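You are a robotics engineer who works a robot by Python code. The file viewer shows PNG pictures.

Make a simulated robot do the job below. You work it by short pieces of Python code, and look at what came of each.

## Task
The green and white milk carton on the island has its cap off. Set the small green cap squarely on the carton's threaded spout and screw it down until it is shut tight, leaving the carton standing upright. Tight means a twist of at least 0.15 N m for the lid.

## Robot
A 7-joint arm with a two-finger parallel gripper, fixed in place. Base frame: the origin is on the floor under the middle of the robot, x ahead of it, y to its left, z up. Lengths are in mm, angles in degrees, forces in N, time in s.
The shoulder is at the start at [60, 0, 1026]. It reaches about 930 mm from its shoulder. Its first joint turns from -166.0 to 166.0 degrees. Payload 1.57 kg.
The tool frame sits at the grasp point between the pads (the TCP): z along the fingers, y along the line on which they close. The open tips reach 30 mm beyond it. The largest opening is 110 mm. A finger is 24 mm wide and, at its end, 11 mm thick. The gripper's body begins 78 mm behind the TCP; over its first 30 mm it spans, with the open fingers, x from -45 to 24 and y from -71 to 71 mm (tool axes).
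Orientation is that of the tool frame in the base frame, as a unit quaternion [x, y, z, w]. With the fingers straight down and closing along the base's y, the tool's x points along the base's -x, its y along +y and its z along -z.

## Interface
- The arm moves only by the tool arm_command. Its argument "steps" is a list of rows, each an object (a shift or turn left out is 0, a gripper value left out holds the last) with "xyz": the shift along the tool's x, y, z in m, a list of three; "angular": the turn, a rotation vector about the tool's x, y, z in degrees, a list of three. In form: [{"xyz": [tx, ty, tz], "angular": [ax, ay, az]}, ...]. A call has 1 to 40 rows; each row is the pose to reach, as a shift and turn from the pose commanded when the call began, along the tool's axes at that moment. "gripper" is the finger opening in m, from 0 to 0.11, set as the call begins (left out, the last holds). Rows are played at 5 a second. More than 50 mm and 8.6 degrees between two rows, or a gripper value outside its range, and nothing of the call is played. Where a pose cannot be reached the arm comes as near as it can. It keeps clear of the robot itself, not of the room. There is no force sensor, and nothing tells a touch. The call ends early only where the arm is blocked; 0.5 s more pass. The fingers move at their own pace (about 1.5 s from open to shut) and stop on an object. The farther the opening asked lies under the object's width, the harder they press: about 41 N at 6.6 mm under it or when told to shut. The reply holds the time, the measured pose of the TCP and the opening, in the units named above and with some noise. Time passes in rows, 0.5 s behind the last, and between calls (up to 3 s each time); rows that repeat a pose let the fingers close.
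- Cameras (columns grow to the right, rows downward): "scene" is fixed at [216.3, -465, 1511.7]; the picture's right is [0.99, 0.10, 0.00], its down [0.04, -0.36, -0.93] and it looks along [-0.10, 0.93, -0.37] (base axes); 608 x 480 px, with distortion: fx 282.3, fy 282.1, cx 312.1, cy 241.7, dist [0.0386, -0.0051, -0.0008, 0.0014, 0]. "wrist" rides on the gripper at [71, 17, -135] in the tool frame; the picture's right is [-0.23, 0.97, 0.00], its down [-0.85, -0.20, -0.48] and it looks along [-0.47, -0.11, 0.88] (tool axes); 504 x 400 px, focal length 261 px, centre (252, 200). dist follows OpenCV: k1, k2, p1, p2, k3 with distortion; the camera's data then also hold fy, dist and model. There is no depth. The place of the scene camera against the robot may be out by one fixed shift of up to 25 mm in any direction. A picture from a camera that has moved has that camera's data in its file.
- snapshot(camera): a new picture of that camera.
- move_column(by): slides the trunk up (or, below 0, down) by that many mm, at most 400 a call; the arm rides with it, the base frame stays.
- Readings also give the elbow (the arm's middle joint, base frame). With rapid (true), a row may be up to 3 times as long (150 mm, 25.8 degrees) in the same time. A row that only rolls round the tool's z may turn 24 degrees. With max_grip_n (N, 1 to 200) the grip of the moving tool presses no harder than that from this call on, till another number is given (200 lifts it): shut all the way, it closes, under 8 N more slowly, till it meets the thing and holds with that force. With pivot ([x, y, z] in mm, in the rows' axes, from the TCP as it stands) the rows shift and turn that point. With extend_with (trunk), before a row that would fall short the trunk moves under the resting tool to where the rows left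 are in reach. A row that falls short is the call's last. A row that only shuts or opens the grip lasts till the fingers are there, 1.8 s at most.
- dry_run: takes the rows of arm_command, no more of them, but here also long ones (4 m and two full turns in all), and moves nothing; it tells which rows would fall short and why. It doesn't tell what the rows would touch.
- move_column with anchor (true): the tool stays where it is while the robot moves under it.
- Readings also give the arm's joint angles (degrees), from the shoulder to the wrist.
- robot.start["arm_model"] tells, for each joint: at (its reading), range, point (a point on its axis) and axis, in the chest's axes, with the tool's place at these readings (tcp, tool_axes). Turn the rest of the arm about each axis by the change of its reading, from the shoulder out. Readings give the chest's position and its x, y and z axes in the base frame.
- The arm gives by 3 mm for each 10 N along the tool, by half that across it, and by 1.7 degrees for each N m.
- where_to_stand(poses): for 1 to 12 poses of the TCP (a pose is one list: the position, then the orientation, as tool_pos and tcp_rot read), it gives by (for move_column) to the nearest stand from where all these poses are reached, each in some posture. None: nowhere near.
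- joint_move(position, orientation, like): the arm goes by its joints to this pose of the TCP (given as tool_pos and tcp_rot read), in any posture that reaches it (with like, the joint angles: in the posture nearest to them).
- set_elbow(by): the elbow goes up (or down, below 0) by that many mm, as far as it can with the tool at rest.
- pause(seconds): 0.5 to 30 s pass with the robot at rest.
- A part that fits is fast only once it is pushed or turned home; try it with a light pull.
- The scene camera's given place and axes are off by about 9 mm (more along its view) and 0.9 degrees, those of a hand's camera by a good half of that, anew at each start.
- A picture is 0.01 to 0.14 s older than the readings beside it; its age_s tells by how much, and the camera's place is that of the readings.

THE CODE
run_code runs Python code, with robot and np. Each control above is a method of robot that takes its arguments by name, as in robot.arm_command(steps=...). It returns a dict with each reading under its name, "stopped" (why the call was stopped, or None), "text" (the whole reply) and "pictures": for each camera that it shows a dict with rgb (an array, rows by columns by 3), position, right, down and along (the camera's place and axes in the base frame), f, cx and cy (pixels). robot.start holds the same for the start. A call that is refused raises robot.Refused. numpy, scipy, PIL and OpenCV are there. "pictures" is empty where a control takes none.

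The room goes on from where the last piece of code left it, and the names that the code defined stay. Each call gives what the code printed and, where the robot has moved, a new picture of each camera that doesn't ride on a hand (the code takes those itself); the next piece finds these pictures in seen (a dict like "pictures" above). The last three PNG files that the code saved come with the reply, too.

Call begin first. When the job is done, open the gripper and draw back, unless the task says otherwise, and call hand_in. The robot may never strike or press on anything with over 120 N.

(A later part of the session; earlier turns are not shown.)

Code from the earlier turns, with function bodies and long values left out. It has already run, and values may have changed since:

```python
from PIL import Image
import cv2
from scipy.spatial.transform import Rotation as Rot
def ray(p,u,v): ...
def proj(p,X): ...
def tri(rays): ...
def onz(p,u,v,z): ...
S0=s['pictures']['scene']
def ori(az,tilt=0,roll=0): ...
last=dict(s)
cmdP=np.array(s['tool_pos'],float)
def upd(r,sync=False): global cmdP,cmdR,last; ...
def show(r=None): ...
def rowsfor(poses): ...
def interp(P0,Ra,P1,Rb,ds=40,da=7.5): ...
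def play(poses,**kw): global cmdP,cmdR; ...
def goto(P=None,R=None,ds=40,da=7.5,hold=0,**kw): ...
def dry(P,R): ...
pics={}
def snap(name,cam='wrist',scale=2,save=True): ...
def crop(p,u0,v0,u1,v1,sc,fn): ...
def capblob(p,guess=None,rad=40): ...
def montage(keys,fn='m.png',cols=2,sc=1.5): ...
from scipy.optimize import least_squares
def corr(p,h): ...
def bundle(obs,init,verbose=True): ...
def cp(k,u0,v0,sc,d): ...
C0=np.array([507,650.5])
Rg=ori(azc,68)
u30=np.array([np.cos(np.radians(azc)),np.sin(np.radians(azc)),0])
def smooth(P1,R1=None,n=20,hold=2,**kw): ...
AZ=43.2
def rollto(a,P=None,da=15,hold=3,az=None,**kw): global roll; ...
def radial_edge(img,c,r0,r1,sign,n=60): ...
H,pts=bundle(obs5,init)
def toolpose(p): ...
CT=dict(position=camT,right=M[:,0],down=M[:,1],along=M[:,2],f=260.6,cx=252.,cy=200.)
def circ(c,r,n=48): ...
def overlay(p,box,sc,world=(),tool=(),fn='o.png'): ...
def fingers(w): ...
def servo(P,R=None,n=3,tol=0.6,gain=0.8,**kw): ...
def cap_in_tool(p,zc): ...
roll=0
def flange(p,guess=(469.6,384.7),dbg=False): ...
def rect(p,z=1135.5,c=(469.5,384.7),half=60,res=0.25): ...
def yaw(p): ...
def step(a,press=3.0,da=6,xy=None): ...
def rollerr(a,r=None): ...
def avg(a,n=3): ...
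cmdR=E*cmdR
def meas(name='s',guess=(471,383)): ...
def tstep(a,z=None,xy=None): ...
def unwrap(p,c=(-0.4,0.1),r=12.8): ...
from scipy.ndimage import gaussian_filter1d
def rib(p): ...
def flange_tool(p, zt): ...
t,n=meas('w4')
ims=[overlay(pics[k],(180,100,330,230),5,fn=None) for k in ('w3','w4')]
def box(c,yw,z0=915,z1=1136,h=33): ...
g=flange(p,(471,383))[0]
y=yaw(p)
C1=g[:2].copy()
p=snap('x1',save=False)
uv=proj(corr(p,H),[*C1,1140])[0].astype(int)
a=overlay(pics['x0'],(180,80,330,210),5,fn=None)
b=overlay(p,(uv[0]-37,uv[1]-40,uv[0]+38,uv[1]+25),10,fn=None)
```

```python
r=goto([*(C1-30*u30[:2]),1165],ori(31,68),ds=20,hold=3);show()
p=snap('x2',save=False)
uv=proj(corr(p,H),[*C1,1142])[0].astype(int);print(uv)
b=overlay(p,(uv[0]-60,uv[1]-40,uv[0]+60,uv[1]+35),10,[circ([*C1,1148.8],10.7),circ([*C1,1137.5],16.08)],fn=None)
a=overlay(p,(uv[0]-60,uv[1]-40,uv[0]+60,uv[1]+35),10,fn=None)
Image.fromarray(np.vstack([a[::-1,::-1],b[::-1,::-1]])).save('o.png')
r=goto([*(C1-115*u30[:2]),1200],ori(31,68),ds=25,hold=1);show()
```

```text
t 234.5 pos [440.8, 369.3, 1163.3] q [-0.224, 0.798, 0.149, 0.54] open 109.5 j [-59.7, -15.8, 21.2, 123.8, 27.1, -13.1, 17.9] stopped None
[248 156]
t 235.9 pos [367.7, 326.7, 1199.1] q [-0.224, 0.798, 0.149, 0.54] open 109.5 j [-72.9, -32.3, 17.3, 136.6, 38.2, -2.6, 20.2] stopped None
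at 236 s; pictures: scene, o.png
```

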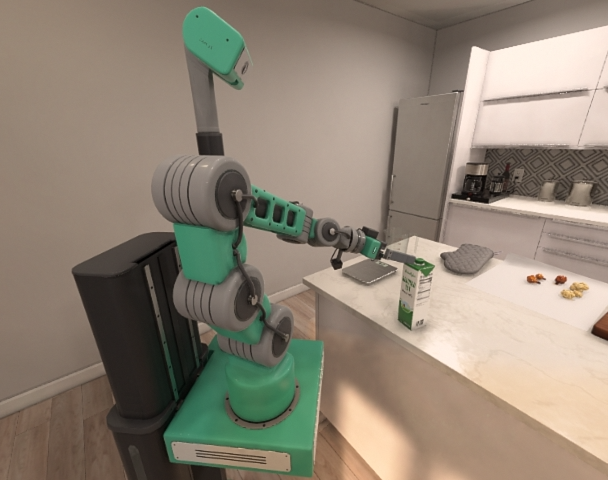

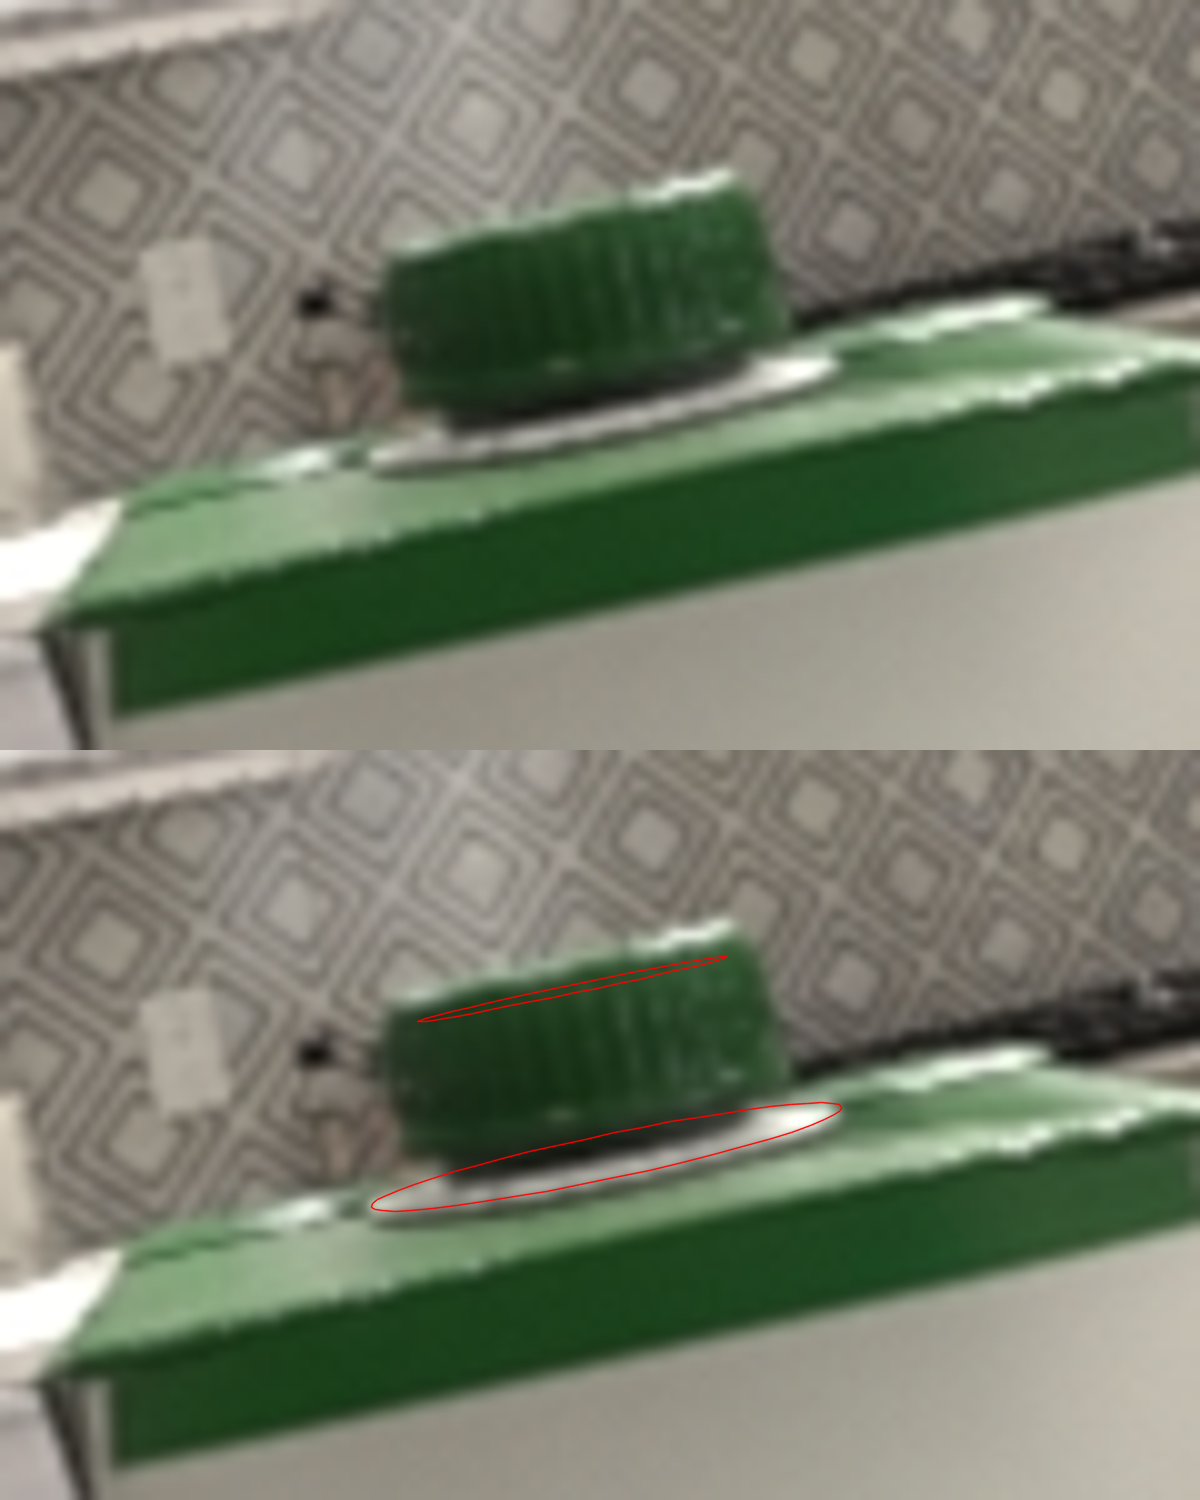

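```python
r=goto([400,340,1245],ori(35,45),hold=0)
r=goto([*C1,1215],ori(AZ,0,0),ds=25,hold=1);roll=0;show()
r=goto([*C1,1185],ds=10,hold=12,gripper=0.05);show()
r=rollto(3,da=1.5,hold=2)
r=goto([cmdP[0],cmdP[1],1173.5],ds=3,hold=2)
for i in range(6):
    t,n=meas(guess=C1);e=t[:2]-[-0.5,0.1];print(t.round(2),cmdP.round(1),last['tool_pos'],rollerr(roll).round(2))
    ez=1172.8-last['tool_pos'][2]
    if np.linalg.norm(e)<0.4 and abs(ez)<0.8: break
    r=goto(cmdP+0.6*(cmdR.apply([*e,0])+[0,0,ez]),hold=2)
r=goto(hold=6,gripper=0.0,max_grip_n=41);show()
t,n=meas('y0',C1);print(t,yaw(pics['y0']),rollerr(roll),rib(pics['y0']))
Pflat=np.array(last['tool_pos']);print(Pflat,cmdP)
_=overlay(pics['y0'],(180,60,330,210),5,box(flange(pics['y0'],C1)[0][:2],30.75))
```

```text
t 239.2 pos [466.7, 383.8, 1212.3] q [-0.367, 0.93, 0.001, 0.002] open 109.5 j [-43.5, 31.6, -2.9, 58.8, 1.2, 92.2, -0.7] stopped None
t 242.3 pos [466.7, 383.0, 1184.2] q [-0.366, 0.931, 0.002, 0.003] open 50.1 j [-42.7, 26.6, 6.2, 58.8, -3.8, 88.0, 3.5] stopped None
[-1.31  0.63 35.42] [ 467.6  385.3 1173.5] [465.6, 383.7, 1172.8] [-0.12 -0.3   0.21]
[-1.37  0.65 35.63] [ 467.7  385.9 1173.5] [465.6, 383.6, 1173.0] [-0.08 -0.41  0.21]
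[-0.66  1.11 36.44] [ 467.9  386.5 1173.4] [467.0, 383.4, 1173.5] [-0.08 -0.41  0.21]
[-0.4   0.78 35.16] [ 467.6  387.  1173. ] [468.2, 385.4, 1171.5] [-0.17 -0.2   0.21]
[-0.53 -0.79 36.19] [ 467.3  387.3 1173.7] [466.8, 385.2, 1172.2] [-0.08 -0.41  0.21]
[-7.900e-01  1.000e-02  3.615e+01] [ 467.6  386.9 1174.1] [465.6, 385.3, 1175.3] [-0.08 -0.41  0.21]
t 250.9 pos [468.1, 384.4, 1172.3] q [-0.341, 0.94, 0.003, 0.003] open 25.8 j [-43.0, 26.3, 7.1, 60.0, -2.2, 86.2, 5.2] stopped None
[-3.25499913e-01 -1.04655846e-02  3.54414912e+01] 31.5 [-0.18134571 -0.45111163  0.32190223] -0.71
[ 468.1  384.4 1172.3] [ 467.80295606  386.95538156 1172.6       ]
at 251 s; pictures: scene, o.png
```

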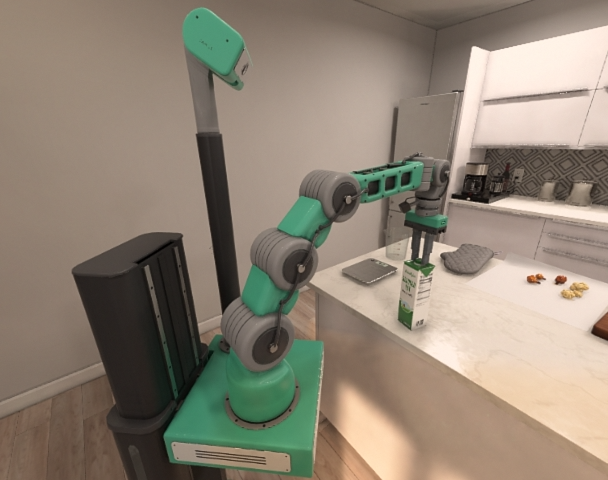

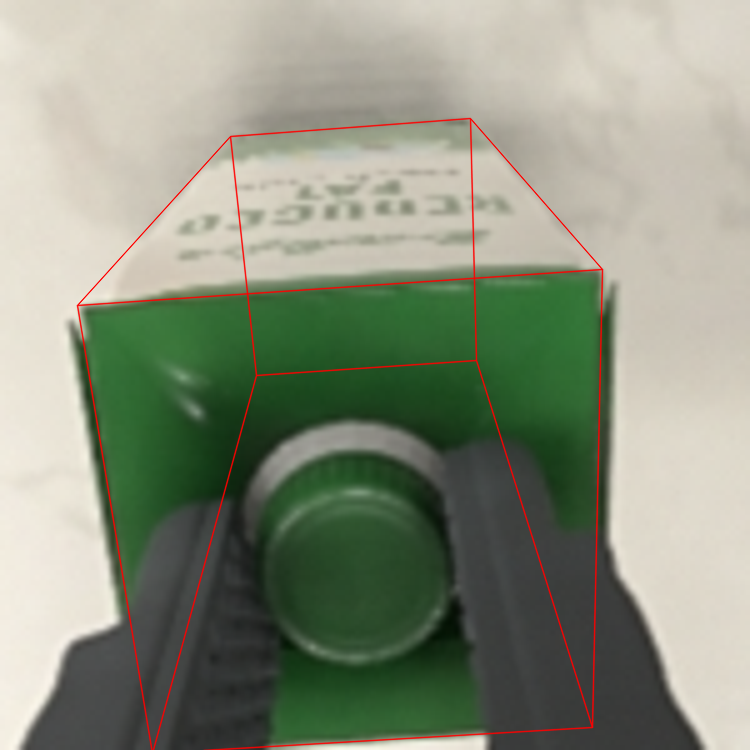

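```python
def rel_edge(p,zt=37.5):
    # heading of the carton's two side edges in the tool frame
    g=np.arange(-50,50,0.2);X,Y=np.meshgrid(g,g)
    uv=proj(CT,np.stack([X.ravel(),Y.ravel(),np.full(X.size,zt)],1)).reshape(*X.shape,2).astype(np.float32)
    im=cv2.remap(p['rgb'],uv[...,0],uv[...,1],cv2.INTER_CUBIC).astype(float)[...,0]
    P=[]
    for yy in np.arange(-18,32,1.0):
        row=gaussian_filter1d(im[int((yy+50)/0.2)],3);d=np.gradient(row);m=(g>20)&(g<46);i=np.argmax(np.where(m,d,-1));P.append((yy,g[i]))
    P=np.array(P);so=least_squares(lambda c:c[0]*P[:,0]+c[1]-P[:,1],[0,33],loss='soft_l1',f_scale=0.2)
    return round(np.degrees(np.arctan(so.x[0])),2)
print([rel_edge(pics[k]) for k in ('t19','t22','t24','w1','w4','y0')])
Rc=cmdR*Rot.from_rotvec(np.radians([0.1,0.7,0]))
r=goto([cmdP[0],cmdP[1],1161.8],Rc,ds=1.5,hold=3)
m0,_,P=avg(roll,2);p=snap('y1',save=False);print('pressed',P.round(1),m0.round(2),rel_edge(p),yaw(p))
for a in (3.3,3.6,3.9,4.2,4.6,5,6,7,8.5,10,12):
    r=rollto(a,da=1,hold=1);m,_,P=avg(a,1);p=snap('y_%g'%a,save=False)
    print(a,P.round(1),m.round(2),'lag',round(m0[2]-m[2],2),'rel',rel_edge(p),'yaw',yaw(p),'rib',rib(p),last['joint angles'])
    if P[2]<1170.5 or m0[2]-m[2]>1.3: break
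```

```text
[np.float64(-9.98), np.float64(-8.57), np.float64(-7.66), np.float64(-7.97), np.float64(-8.25), np.float64(-8.96)]
pressed [ 466.9  386.3 1172.5] [-0.03 -0.51  0.32] -9.04 31.75
3.3 [ 466.9  386.3 1172.6] [-0.13 -0.56  0.02] lag 0.3 rel -8.88 yaw 31.0 rib -0.58 [-43.2, 26.6, 7.1, 59.7, -1.3, 86.2, 4.6]
3.6 [ 466.9  386.3 1172.5] [-0.13 -0.56 -0.22] lag 0.55 rel -8.91 yaw 31.0 rib -0.69 [-43.2, 26.6, 7.1, 59.7, -1.3, 86.2, 4.7]
3.9 [ 466.9  386.3 1172.5] [-0.07 -0.41 -0.32] lag 0.65 rel -8.87 yaw 30.75 rib -0.64 [-43.2, 26.6, 7.1, 59.7, -1.1, 86.2, 4.7]
4.2 [ 467.   386.3 1172.5] [-0.18 -0.45 -0.52] lag 0.84 rel -8.85 yaw 31.0 rib -0.7 [-43.2, 26.6, 7.1, 59.7, -1.1, 86.2, 4.8]
4.6 [ 467.2  386.3 1172.5] [-0.02 -0.51 -0.3 ] lag 0.62 rel -8.74 yaw 30.5 rib -0.55 [-43.2, 26.6, 7.1, 59.6, -0.8, 86.2, 5.1]
5 [ 467.3  386.2 1172.5] [-0.07 -0.41 -0.23] lag 0.55 rel -8.72 yaw 30.25 rib -0.71 [-43.3, 26.7, 7.1, 59.6, -0.4, 86.2, 5.3]
6 [ 467.   384.5 1171.4] [ 0.04 -0.36 -0.56] lag 0.88 rel -8.64 yaw 30.25 rib -0.69 [-43.3, 26.7, 7.1, 59.6, -0.1, 86.2, 5.7]
7 [ 467.3  384.4 1171.4] [ 0.04 -0.36 -0.52] lag 0.85 rel -8.63 yaw 28.5 rib -0.69 [-43.3, 26.7, 7.1, 59.6, 0.3, 86.2, 6.2]
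8.5 [ 467.6  383.8 1172.7] [ 0.2  -0.41 -0.21] lag 0.54 rel -8.74 yaw 26.5 rib -0.88 [-43.7, 26.6, 7.2, 59.7, 2.2, 86.2, 6.7]
10 [ 467.4  383.6 1172.7] [-0.05 -0.54 -0.52] lag 0.84 rel -8.48 yaw 25.5 rib -0.72 [-43.1, 26.4, 7.4, 59.7, -1.0, 86.1, 10.4]
12 [ 466.6  385.  1172.6] [ 0.   -0.26 -0.43] lag 0.75 rel -8.63 yaw 23.0 rib -0.9 [-43.4, 26.7, 7.3, 59.2, 0.2, 86.5, 11.6]
at 266 s; pictures: scene
```

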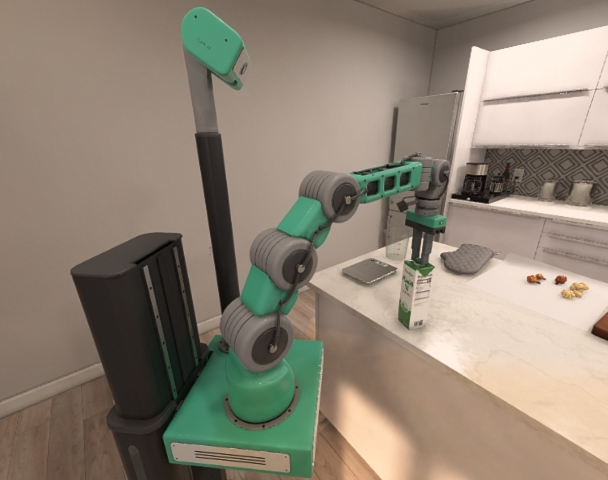

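```python
r=goto([cmdP[0],cmdP[1],1172.5],ds=1.5,hold=1)
r=goto(hold=8,gripper=0.11);show()
r=goto(cmdP+[0,0,38],ds=10,hold=2);show()
G=[]
for i in range(3):
    p=snap('z0',save=False);G.append([*flange(p,C1)[0][:2],yaw(p)])
G=np.mean(G,0);print(G);C2=G[:2];az2=G[2]
u2=np.array([np.cos(np.radians(az2)),np.sin(np.radians(az2)),0]);R2=ori(az2,68)
r=goto([410,350,1250],ori(30,40),hold=0)
r=goto([*(C2-110*u2[:2]),1255],R2,ds=25,hold=1);show()
Pc=cmdP.copy()
r=robot.move_column(by=-150);upd(r);cmdP=Pc-[0,0,150];show();print(cmdP)
print(robot.dry_run(steps=rowsfor([(np.array([*C2,1062.]),R2),(np.array([*C2,1095.]),R2),(np.array([*C0,1095.]),Rg),(np.array([*C0,1062.]),Rg)]))['text'])
p=snap('z1',save=False)
_=overlay(p,(100,0,404,260),4,box(C2,az2))
```

```text
t 271.5 pos [467.0, 384.9, 1172.6] q [-0.268, 0.964, -0.001, -0.001] open 110.1 j [-43.4, 26.9, 7.3, 59.0, 0.2, 87.1, 12.0] stopped None
t 272.9 pos [467.0, 382.2, 1209.3] q [-0.268, 0.964, 0.0, -0.001] open 110.1 j [-43.2, 28.9, 4.3, 54.0, 0.1, 93.1, 12.0] stopped None
[467.15193528 383.72102435  22.25      ]
t 276.1 pos [365.2, 340.2, 1253.3] q [-0.156, 0.812, 0.107, 0.552] open 110.1 j [-83.0, -31.4, 26.7, 118.6, 55.5, 8.8, 21.2] stopped None
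t 278.4 pos [365.0, 339.9, 1103.6] q [-0.156, 0.812, 0.107, 0.552] open 110.1 j [-83.0, -31.6, 26.9, 118.2, 55.5, 9.1, 20.9] stopped None
[ 365.34247984  342.06967644 1105.        ]
every row is in reach
at 278 s; pictures: scene, o.png
```

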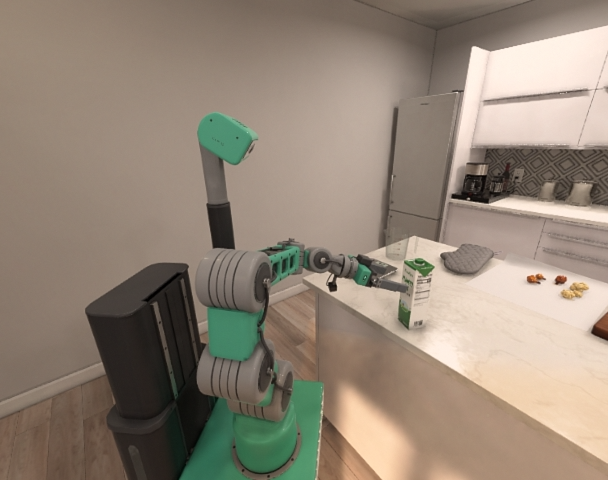

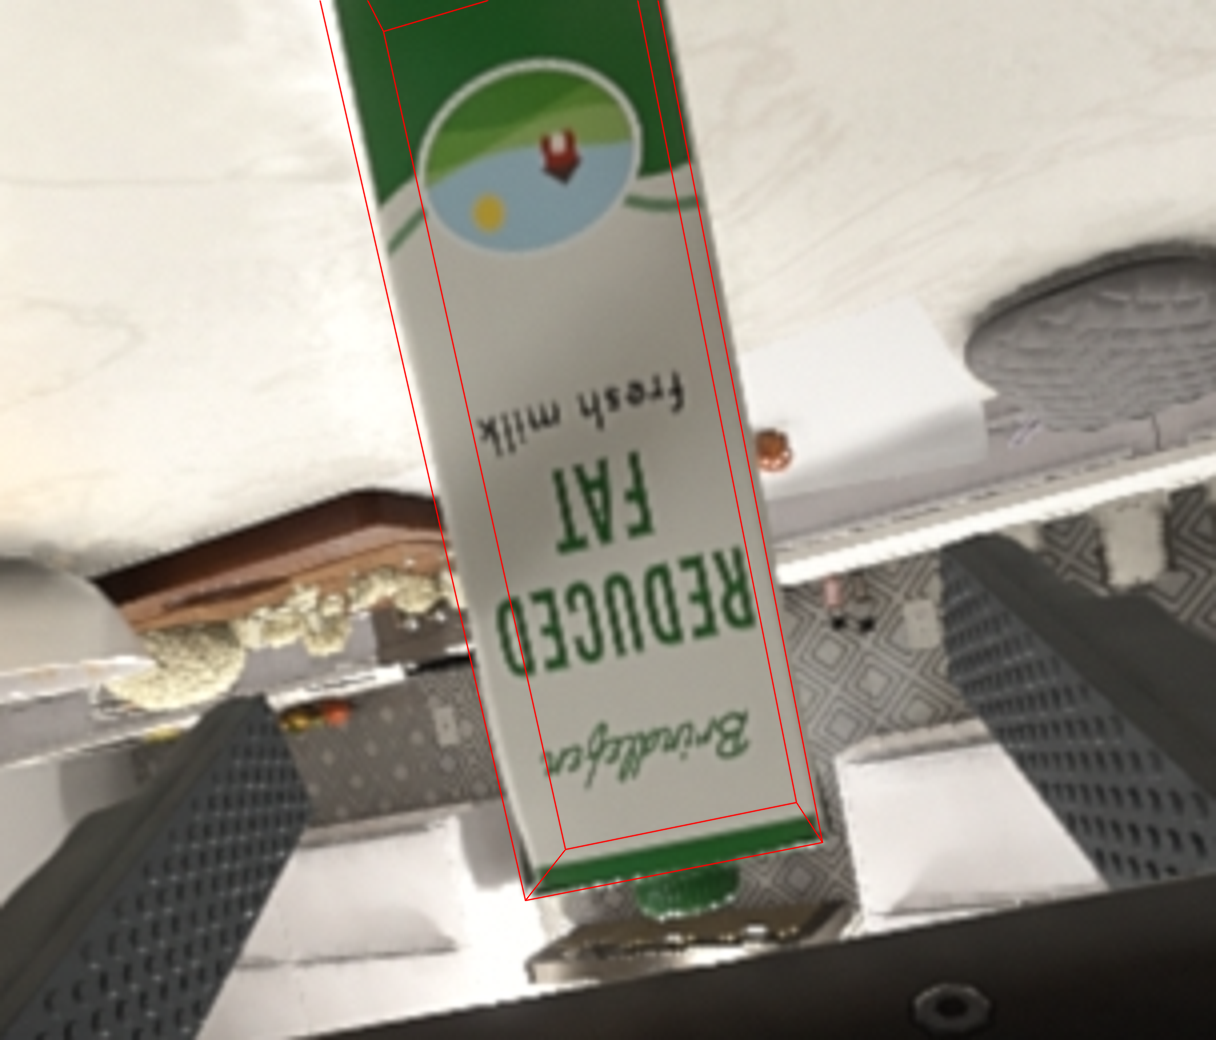

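```python
P2=np.array([*C2,1062.])+[0,0.6,0]
r=goto(P2-60*u2,R2,ds=20)
r=goto(P2,R2,ds=15,hold=2);servo(P2,tol=0.9,n=2);show()
r=goto(hold=9,gripper=0.0,max_grip_n=22);show()
zg2=last['tool_pos'][2]
snap('z2',save=False)
r=goto(cmdP+[0,0,33],ds=7,hold=2);show()
snap('z3',save=False);montage(['z2','z3'])
```

```text
t 282.1 pos [467.6, 383.5, 1062.0] q [-0.156, 0.812, 0.107, 0.552] open 110.1 j [-64.3, -15.9, 30.2, 105.6, 38.9, -1.3, 19.8] stopped None
t 286.5 pos [467.4, 383.8, 1062.1] q [-0.157, 0.812, 0.106, 0.552] open 67.1 j [-64.4, -15.9, 30.2, 105.5, 38.9, -1.2, 19.7] stopped None
t 288.0 pos [467.2, 384.8, 1095.8] q [-0.155, 0.814, 0.108, 0.55] open 67.1 j [-64.2, -17.1, 27.6, 103.9, 38.6, 3.0, 16.5] stopped None
at 288 s; pictures: scene, m.png
```

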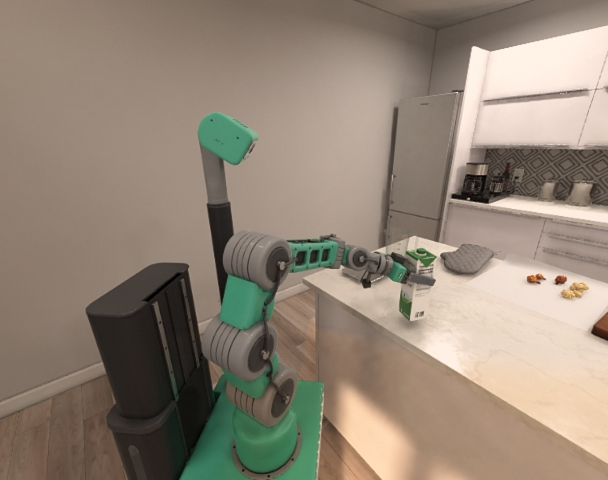

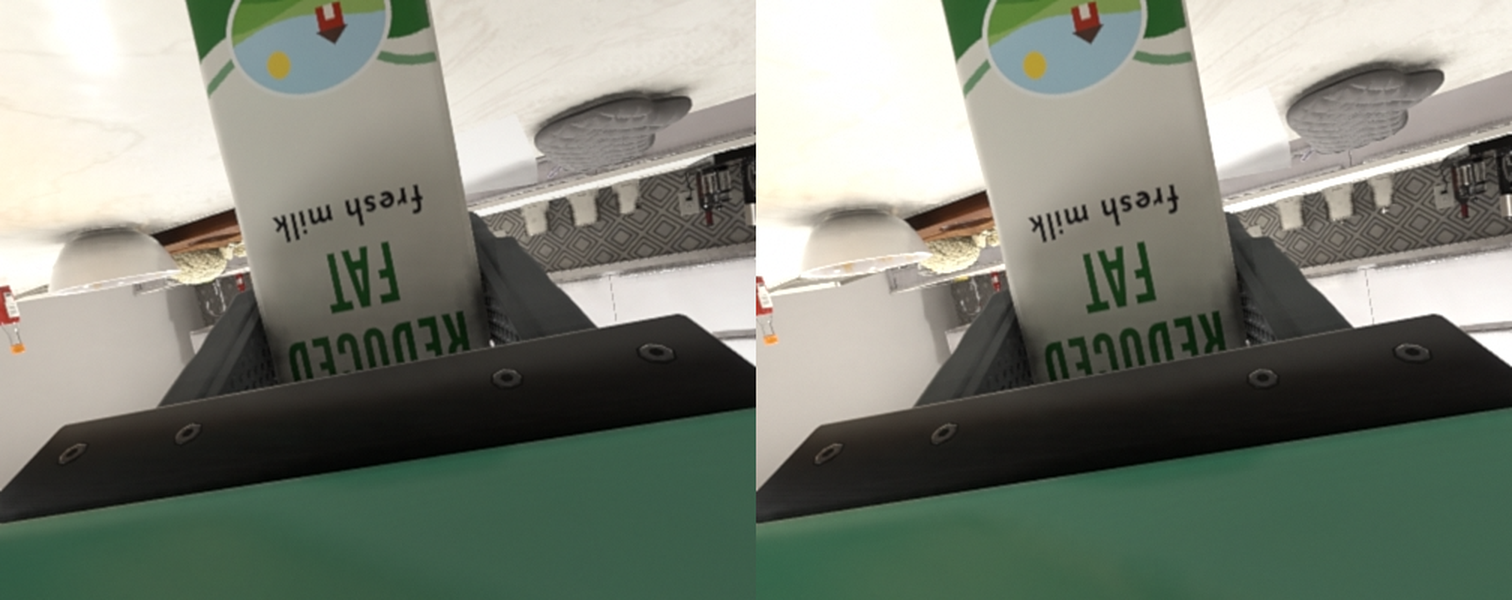

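```python
r=smooth([509,650,1096],Rg,n=26);show()
r=smooth([509,650,1069],n=7);show()
for z in (1066,1064,1062.5,1061,1060):
    r=goto([509,650,z],hold=1);print(z,last['tool_pos'])
    if last['tool_pos'][2]-z>0.9 and z<1063: break
snap('z4',save=False);montage(['g3','z4'])
```

```text
t 294.4 pos [509.1, 647.8, 1097.9] q [-0.215, 0.8, 0.146, 0.541] open 67.1 j [-69.1, 35.9, 13.1, 49.4, 37.2, 15.2, 5.7] stopped None
t 296.2 pos [510.7, 648.4, 1071.0] q [-0.215, 0.8, 0.146, 0.541] open 67.1 j [-69.0, 35.6, 15.1, 51.4, 36.5, 12.3, 7.9] stopped None
1066 [509.2, 647.9, 1067.1]
1064 [509.9, 648.6, 1064.7]
1062.5 [509.0, 648.0, 1063.5]
at 298 s; pictures: scene, m.png
```

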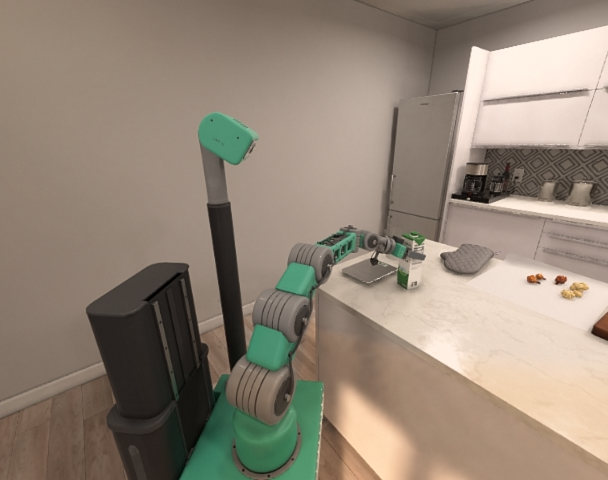

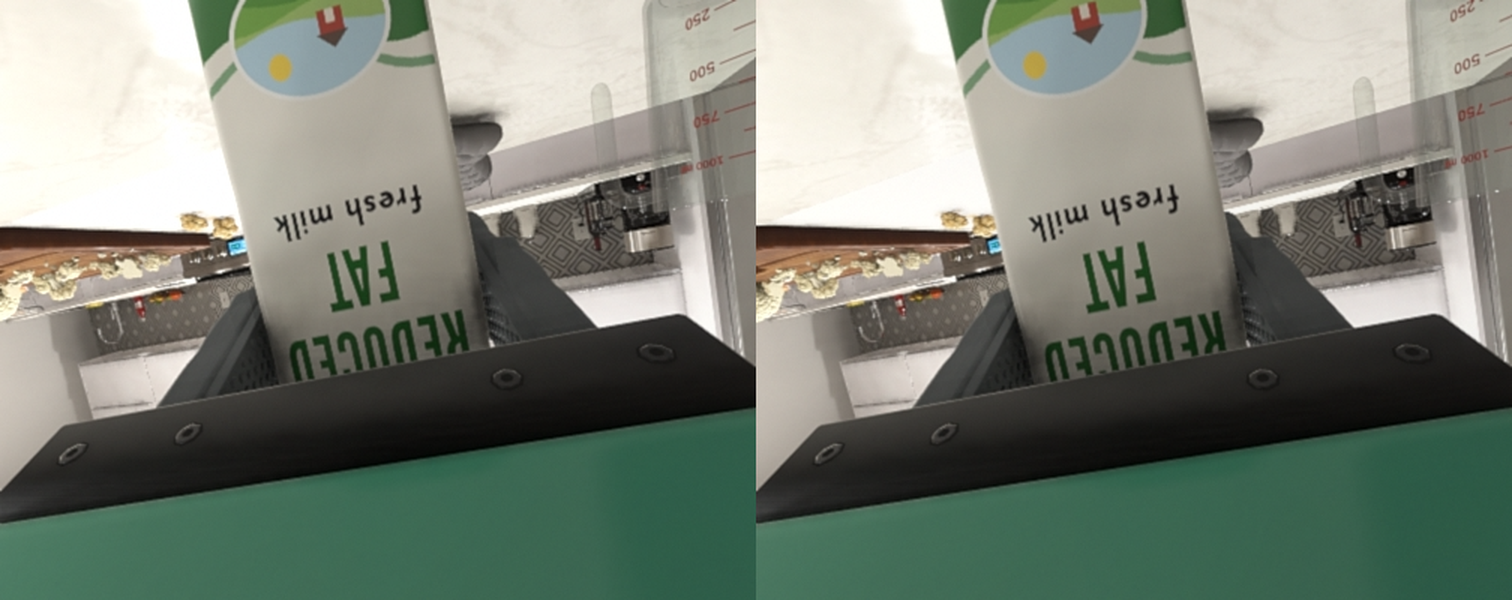

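```python
for z in (1061,1060):
    r=goto([509,650,z],hold=1);print(z,last['tool_pos'])
r=goto([509,650,1061],hold=8,gripper=0.11);show()
r=goto(cmdP-130*u30+[0,0,35],ds=20,hold=1);show()
r=goto([400,520,1200],ori(40,45),ds=30)
r=goto([400,450,1270],ori(53,20),ds=30,hold=3);show()
r=robot.pause(seconds=2);upd(r)
snap('f1',save=False);montage(['a1','f1'])
r=goto([472,98,1258],ori(0,0),hold=3);show()
p=snap('fs',cam='scene',save=False)
Image.fromarray(np.hstack([S0['rgb'][200:400,320:608],p['rgb'][200:400,320:608]])).resize((1728,600),Image.LANCZOS).save('s.png')
```

```text
1061 [509.8, 648.0, 1063.8]
1060 [509.7, 648.0, 1063.8]
t 302.4 pos [510.1, 647.5, 1063.9] q [-0.214, 0.799, 0.148, 0.542] open 109.7 j [-68.9, 35.3, 16.0, 52.3, 36.3, 10.9, 8.8] stopped None
t 304.4 pos [396.9, 582.2, 1095.2] q [-0.214, 0.799, 0.148, 0.542] open 109.7 j [-79.5, 10.7, 23.3, 75.2, 45.5, 8.5, 14.8] stopped None
t 307.0 pos [399.0, 478.0, 1237.0] q [-0.385, 0.882, 0.106, 0.251] open 109.7 j [-63.5, 23.3, -5.7, 51.4, 43.0, 77.1, -28.4] stopped None
t 311.9 pos [438.6, 127.2, 1181.0] q [0.049, 0.994, 0.073, 0.067] open 109.7 j [-26.0, -4.1, 8.2, 73.1, 60.9, 94.2, -28.9] stopped None
at 312 s; pictures: scene, m.png, s.png
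```

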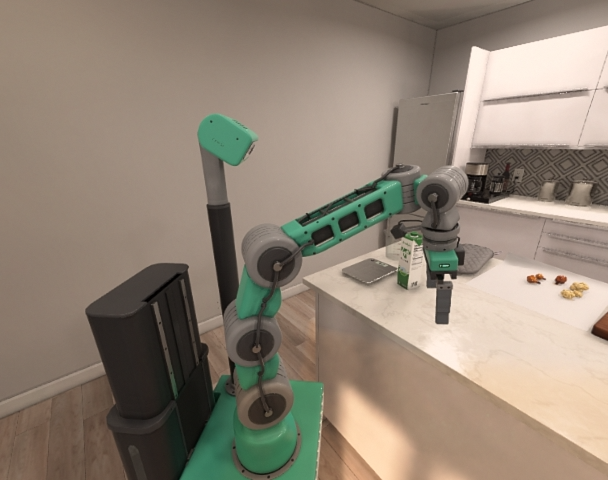

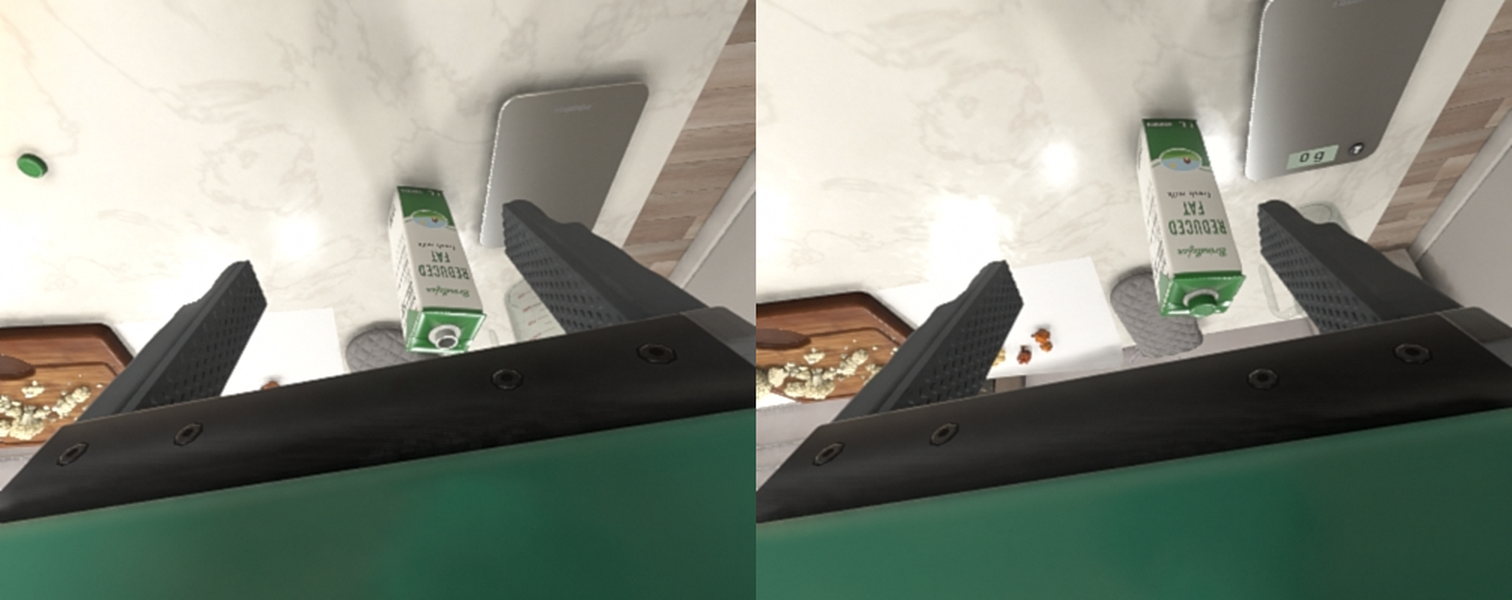

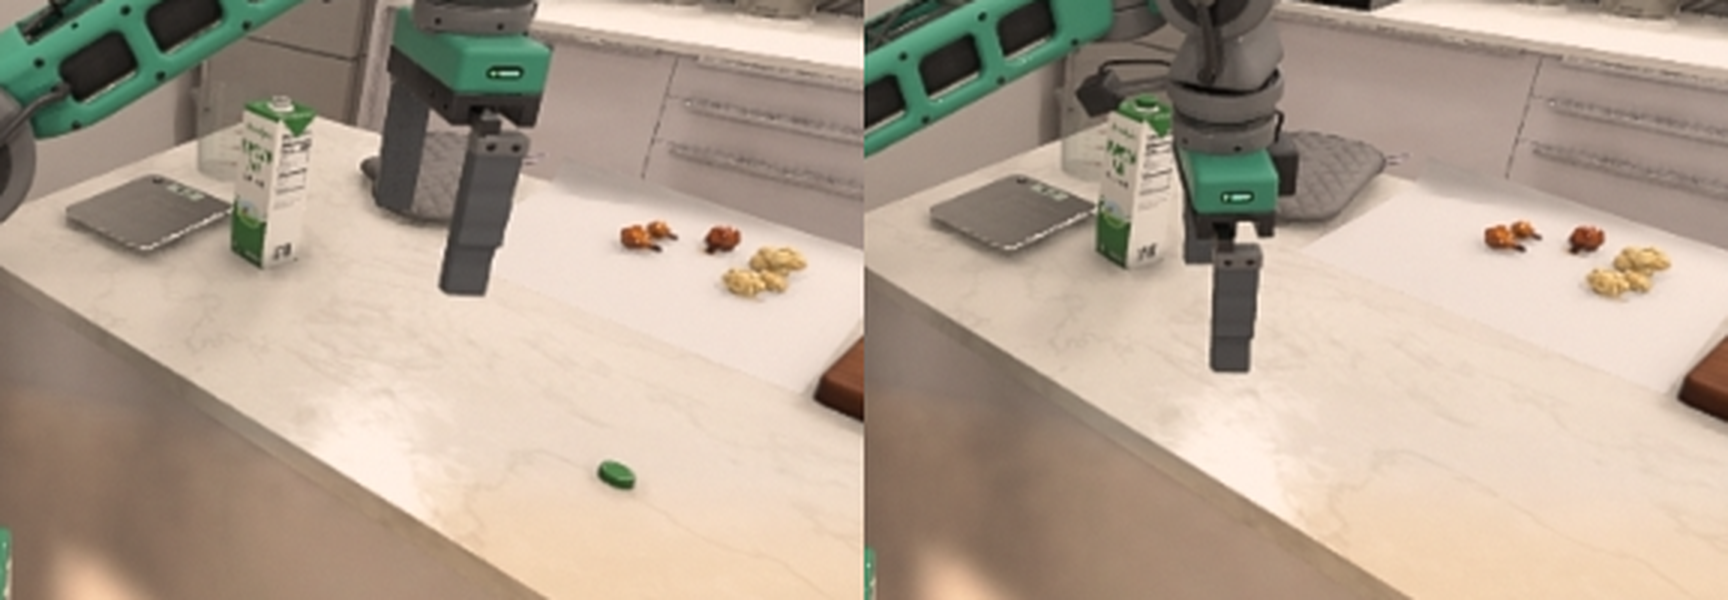

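```python
print(last['text'])
q=corr(pics['f1'],H)
_=overlay(pics['f1'],(230,65,350,225),6,box(C0,30.3)+[circ([*C0,1151],12.5)])
```

```text
clock: 311.9
tool_pos: [438.6, 127.2, 1181.0]
tcp_rot: [0.049, 0.994, 0.073, 0.067]
opening: 109.7
joint angles: [-26.0, -4.1, 8.2, 73.1, 60.9, 94.2, -28.9]
elbow: [90.9, 16.7, 1310.6]
joints allow a turn about the tool's z of: [210.0, -180.0]
trunk travel left (down, up): [-410.0, 180.0]
chest position: [-0.4, -0.5, 1000.3]
chest axes: [[1.0, 0.0, 0.0001], [0.0, 1.0, -0.0001], [-0.0001, 0.0001, 1.0]]
at 312 s; pictures: o.png
```

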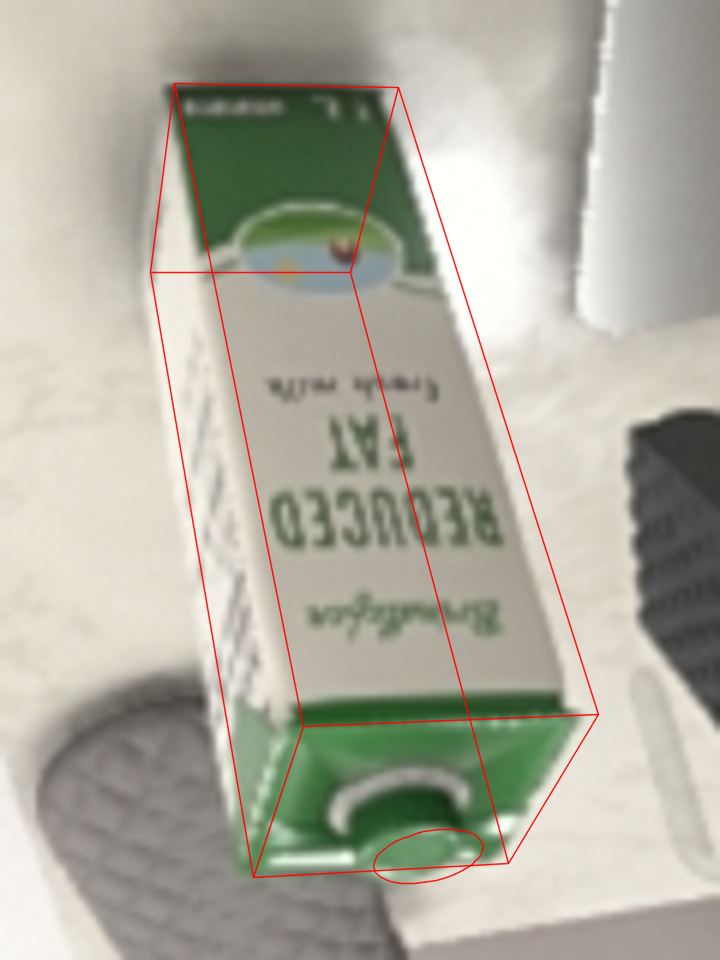

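Request:
hand_in()

```text
Handed in.
```

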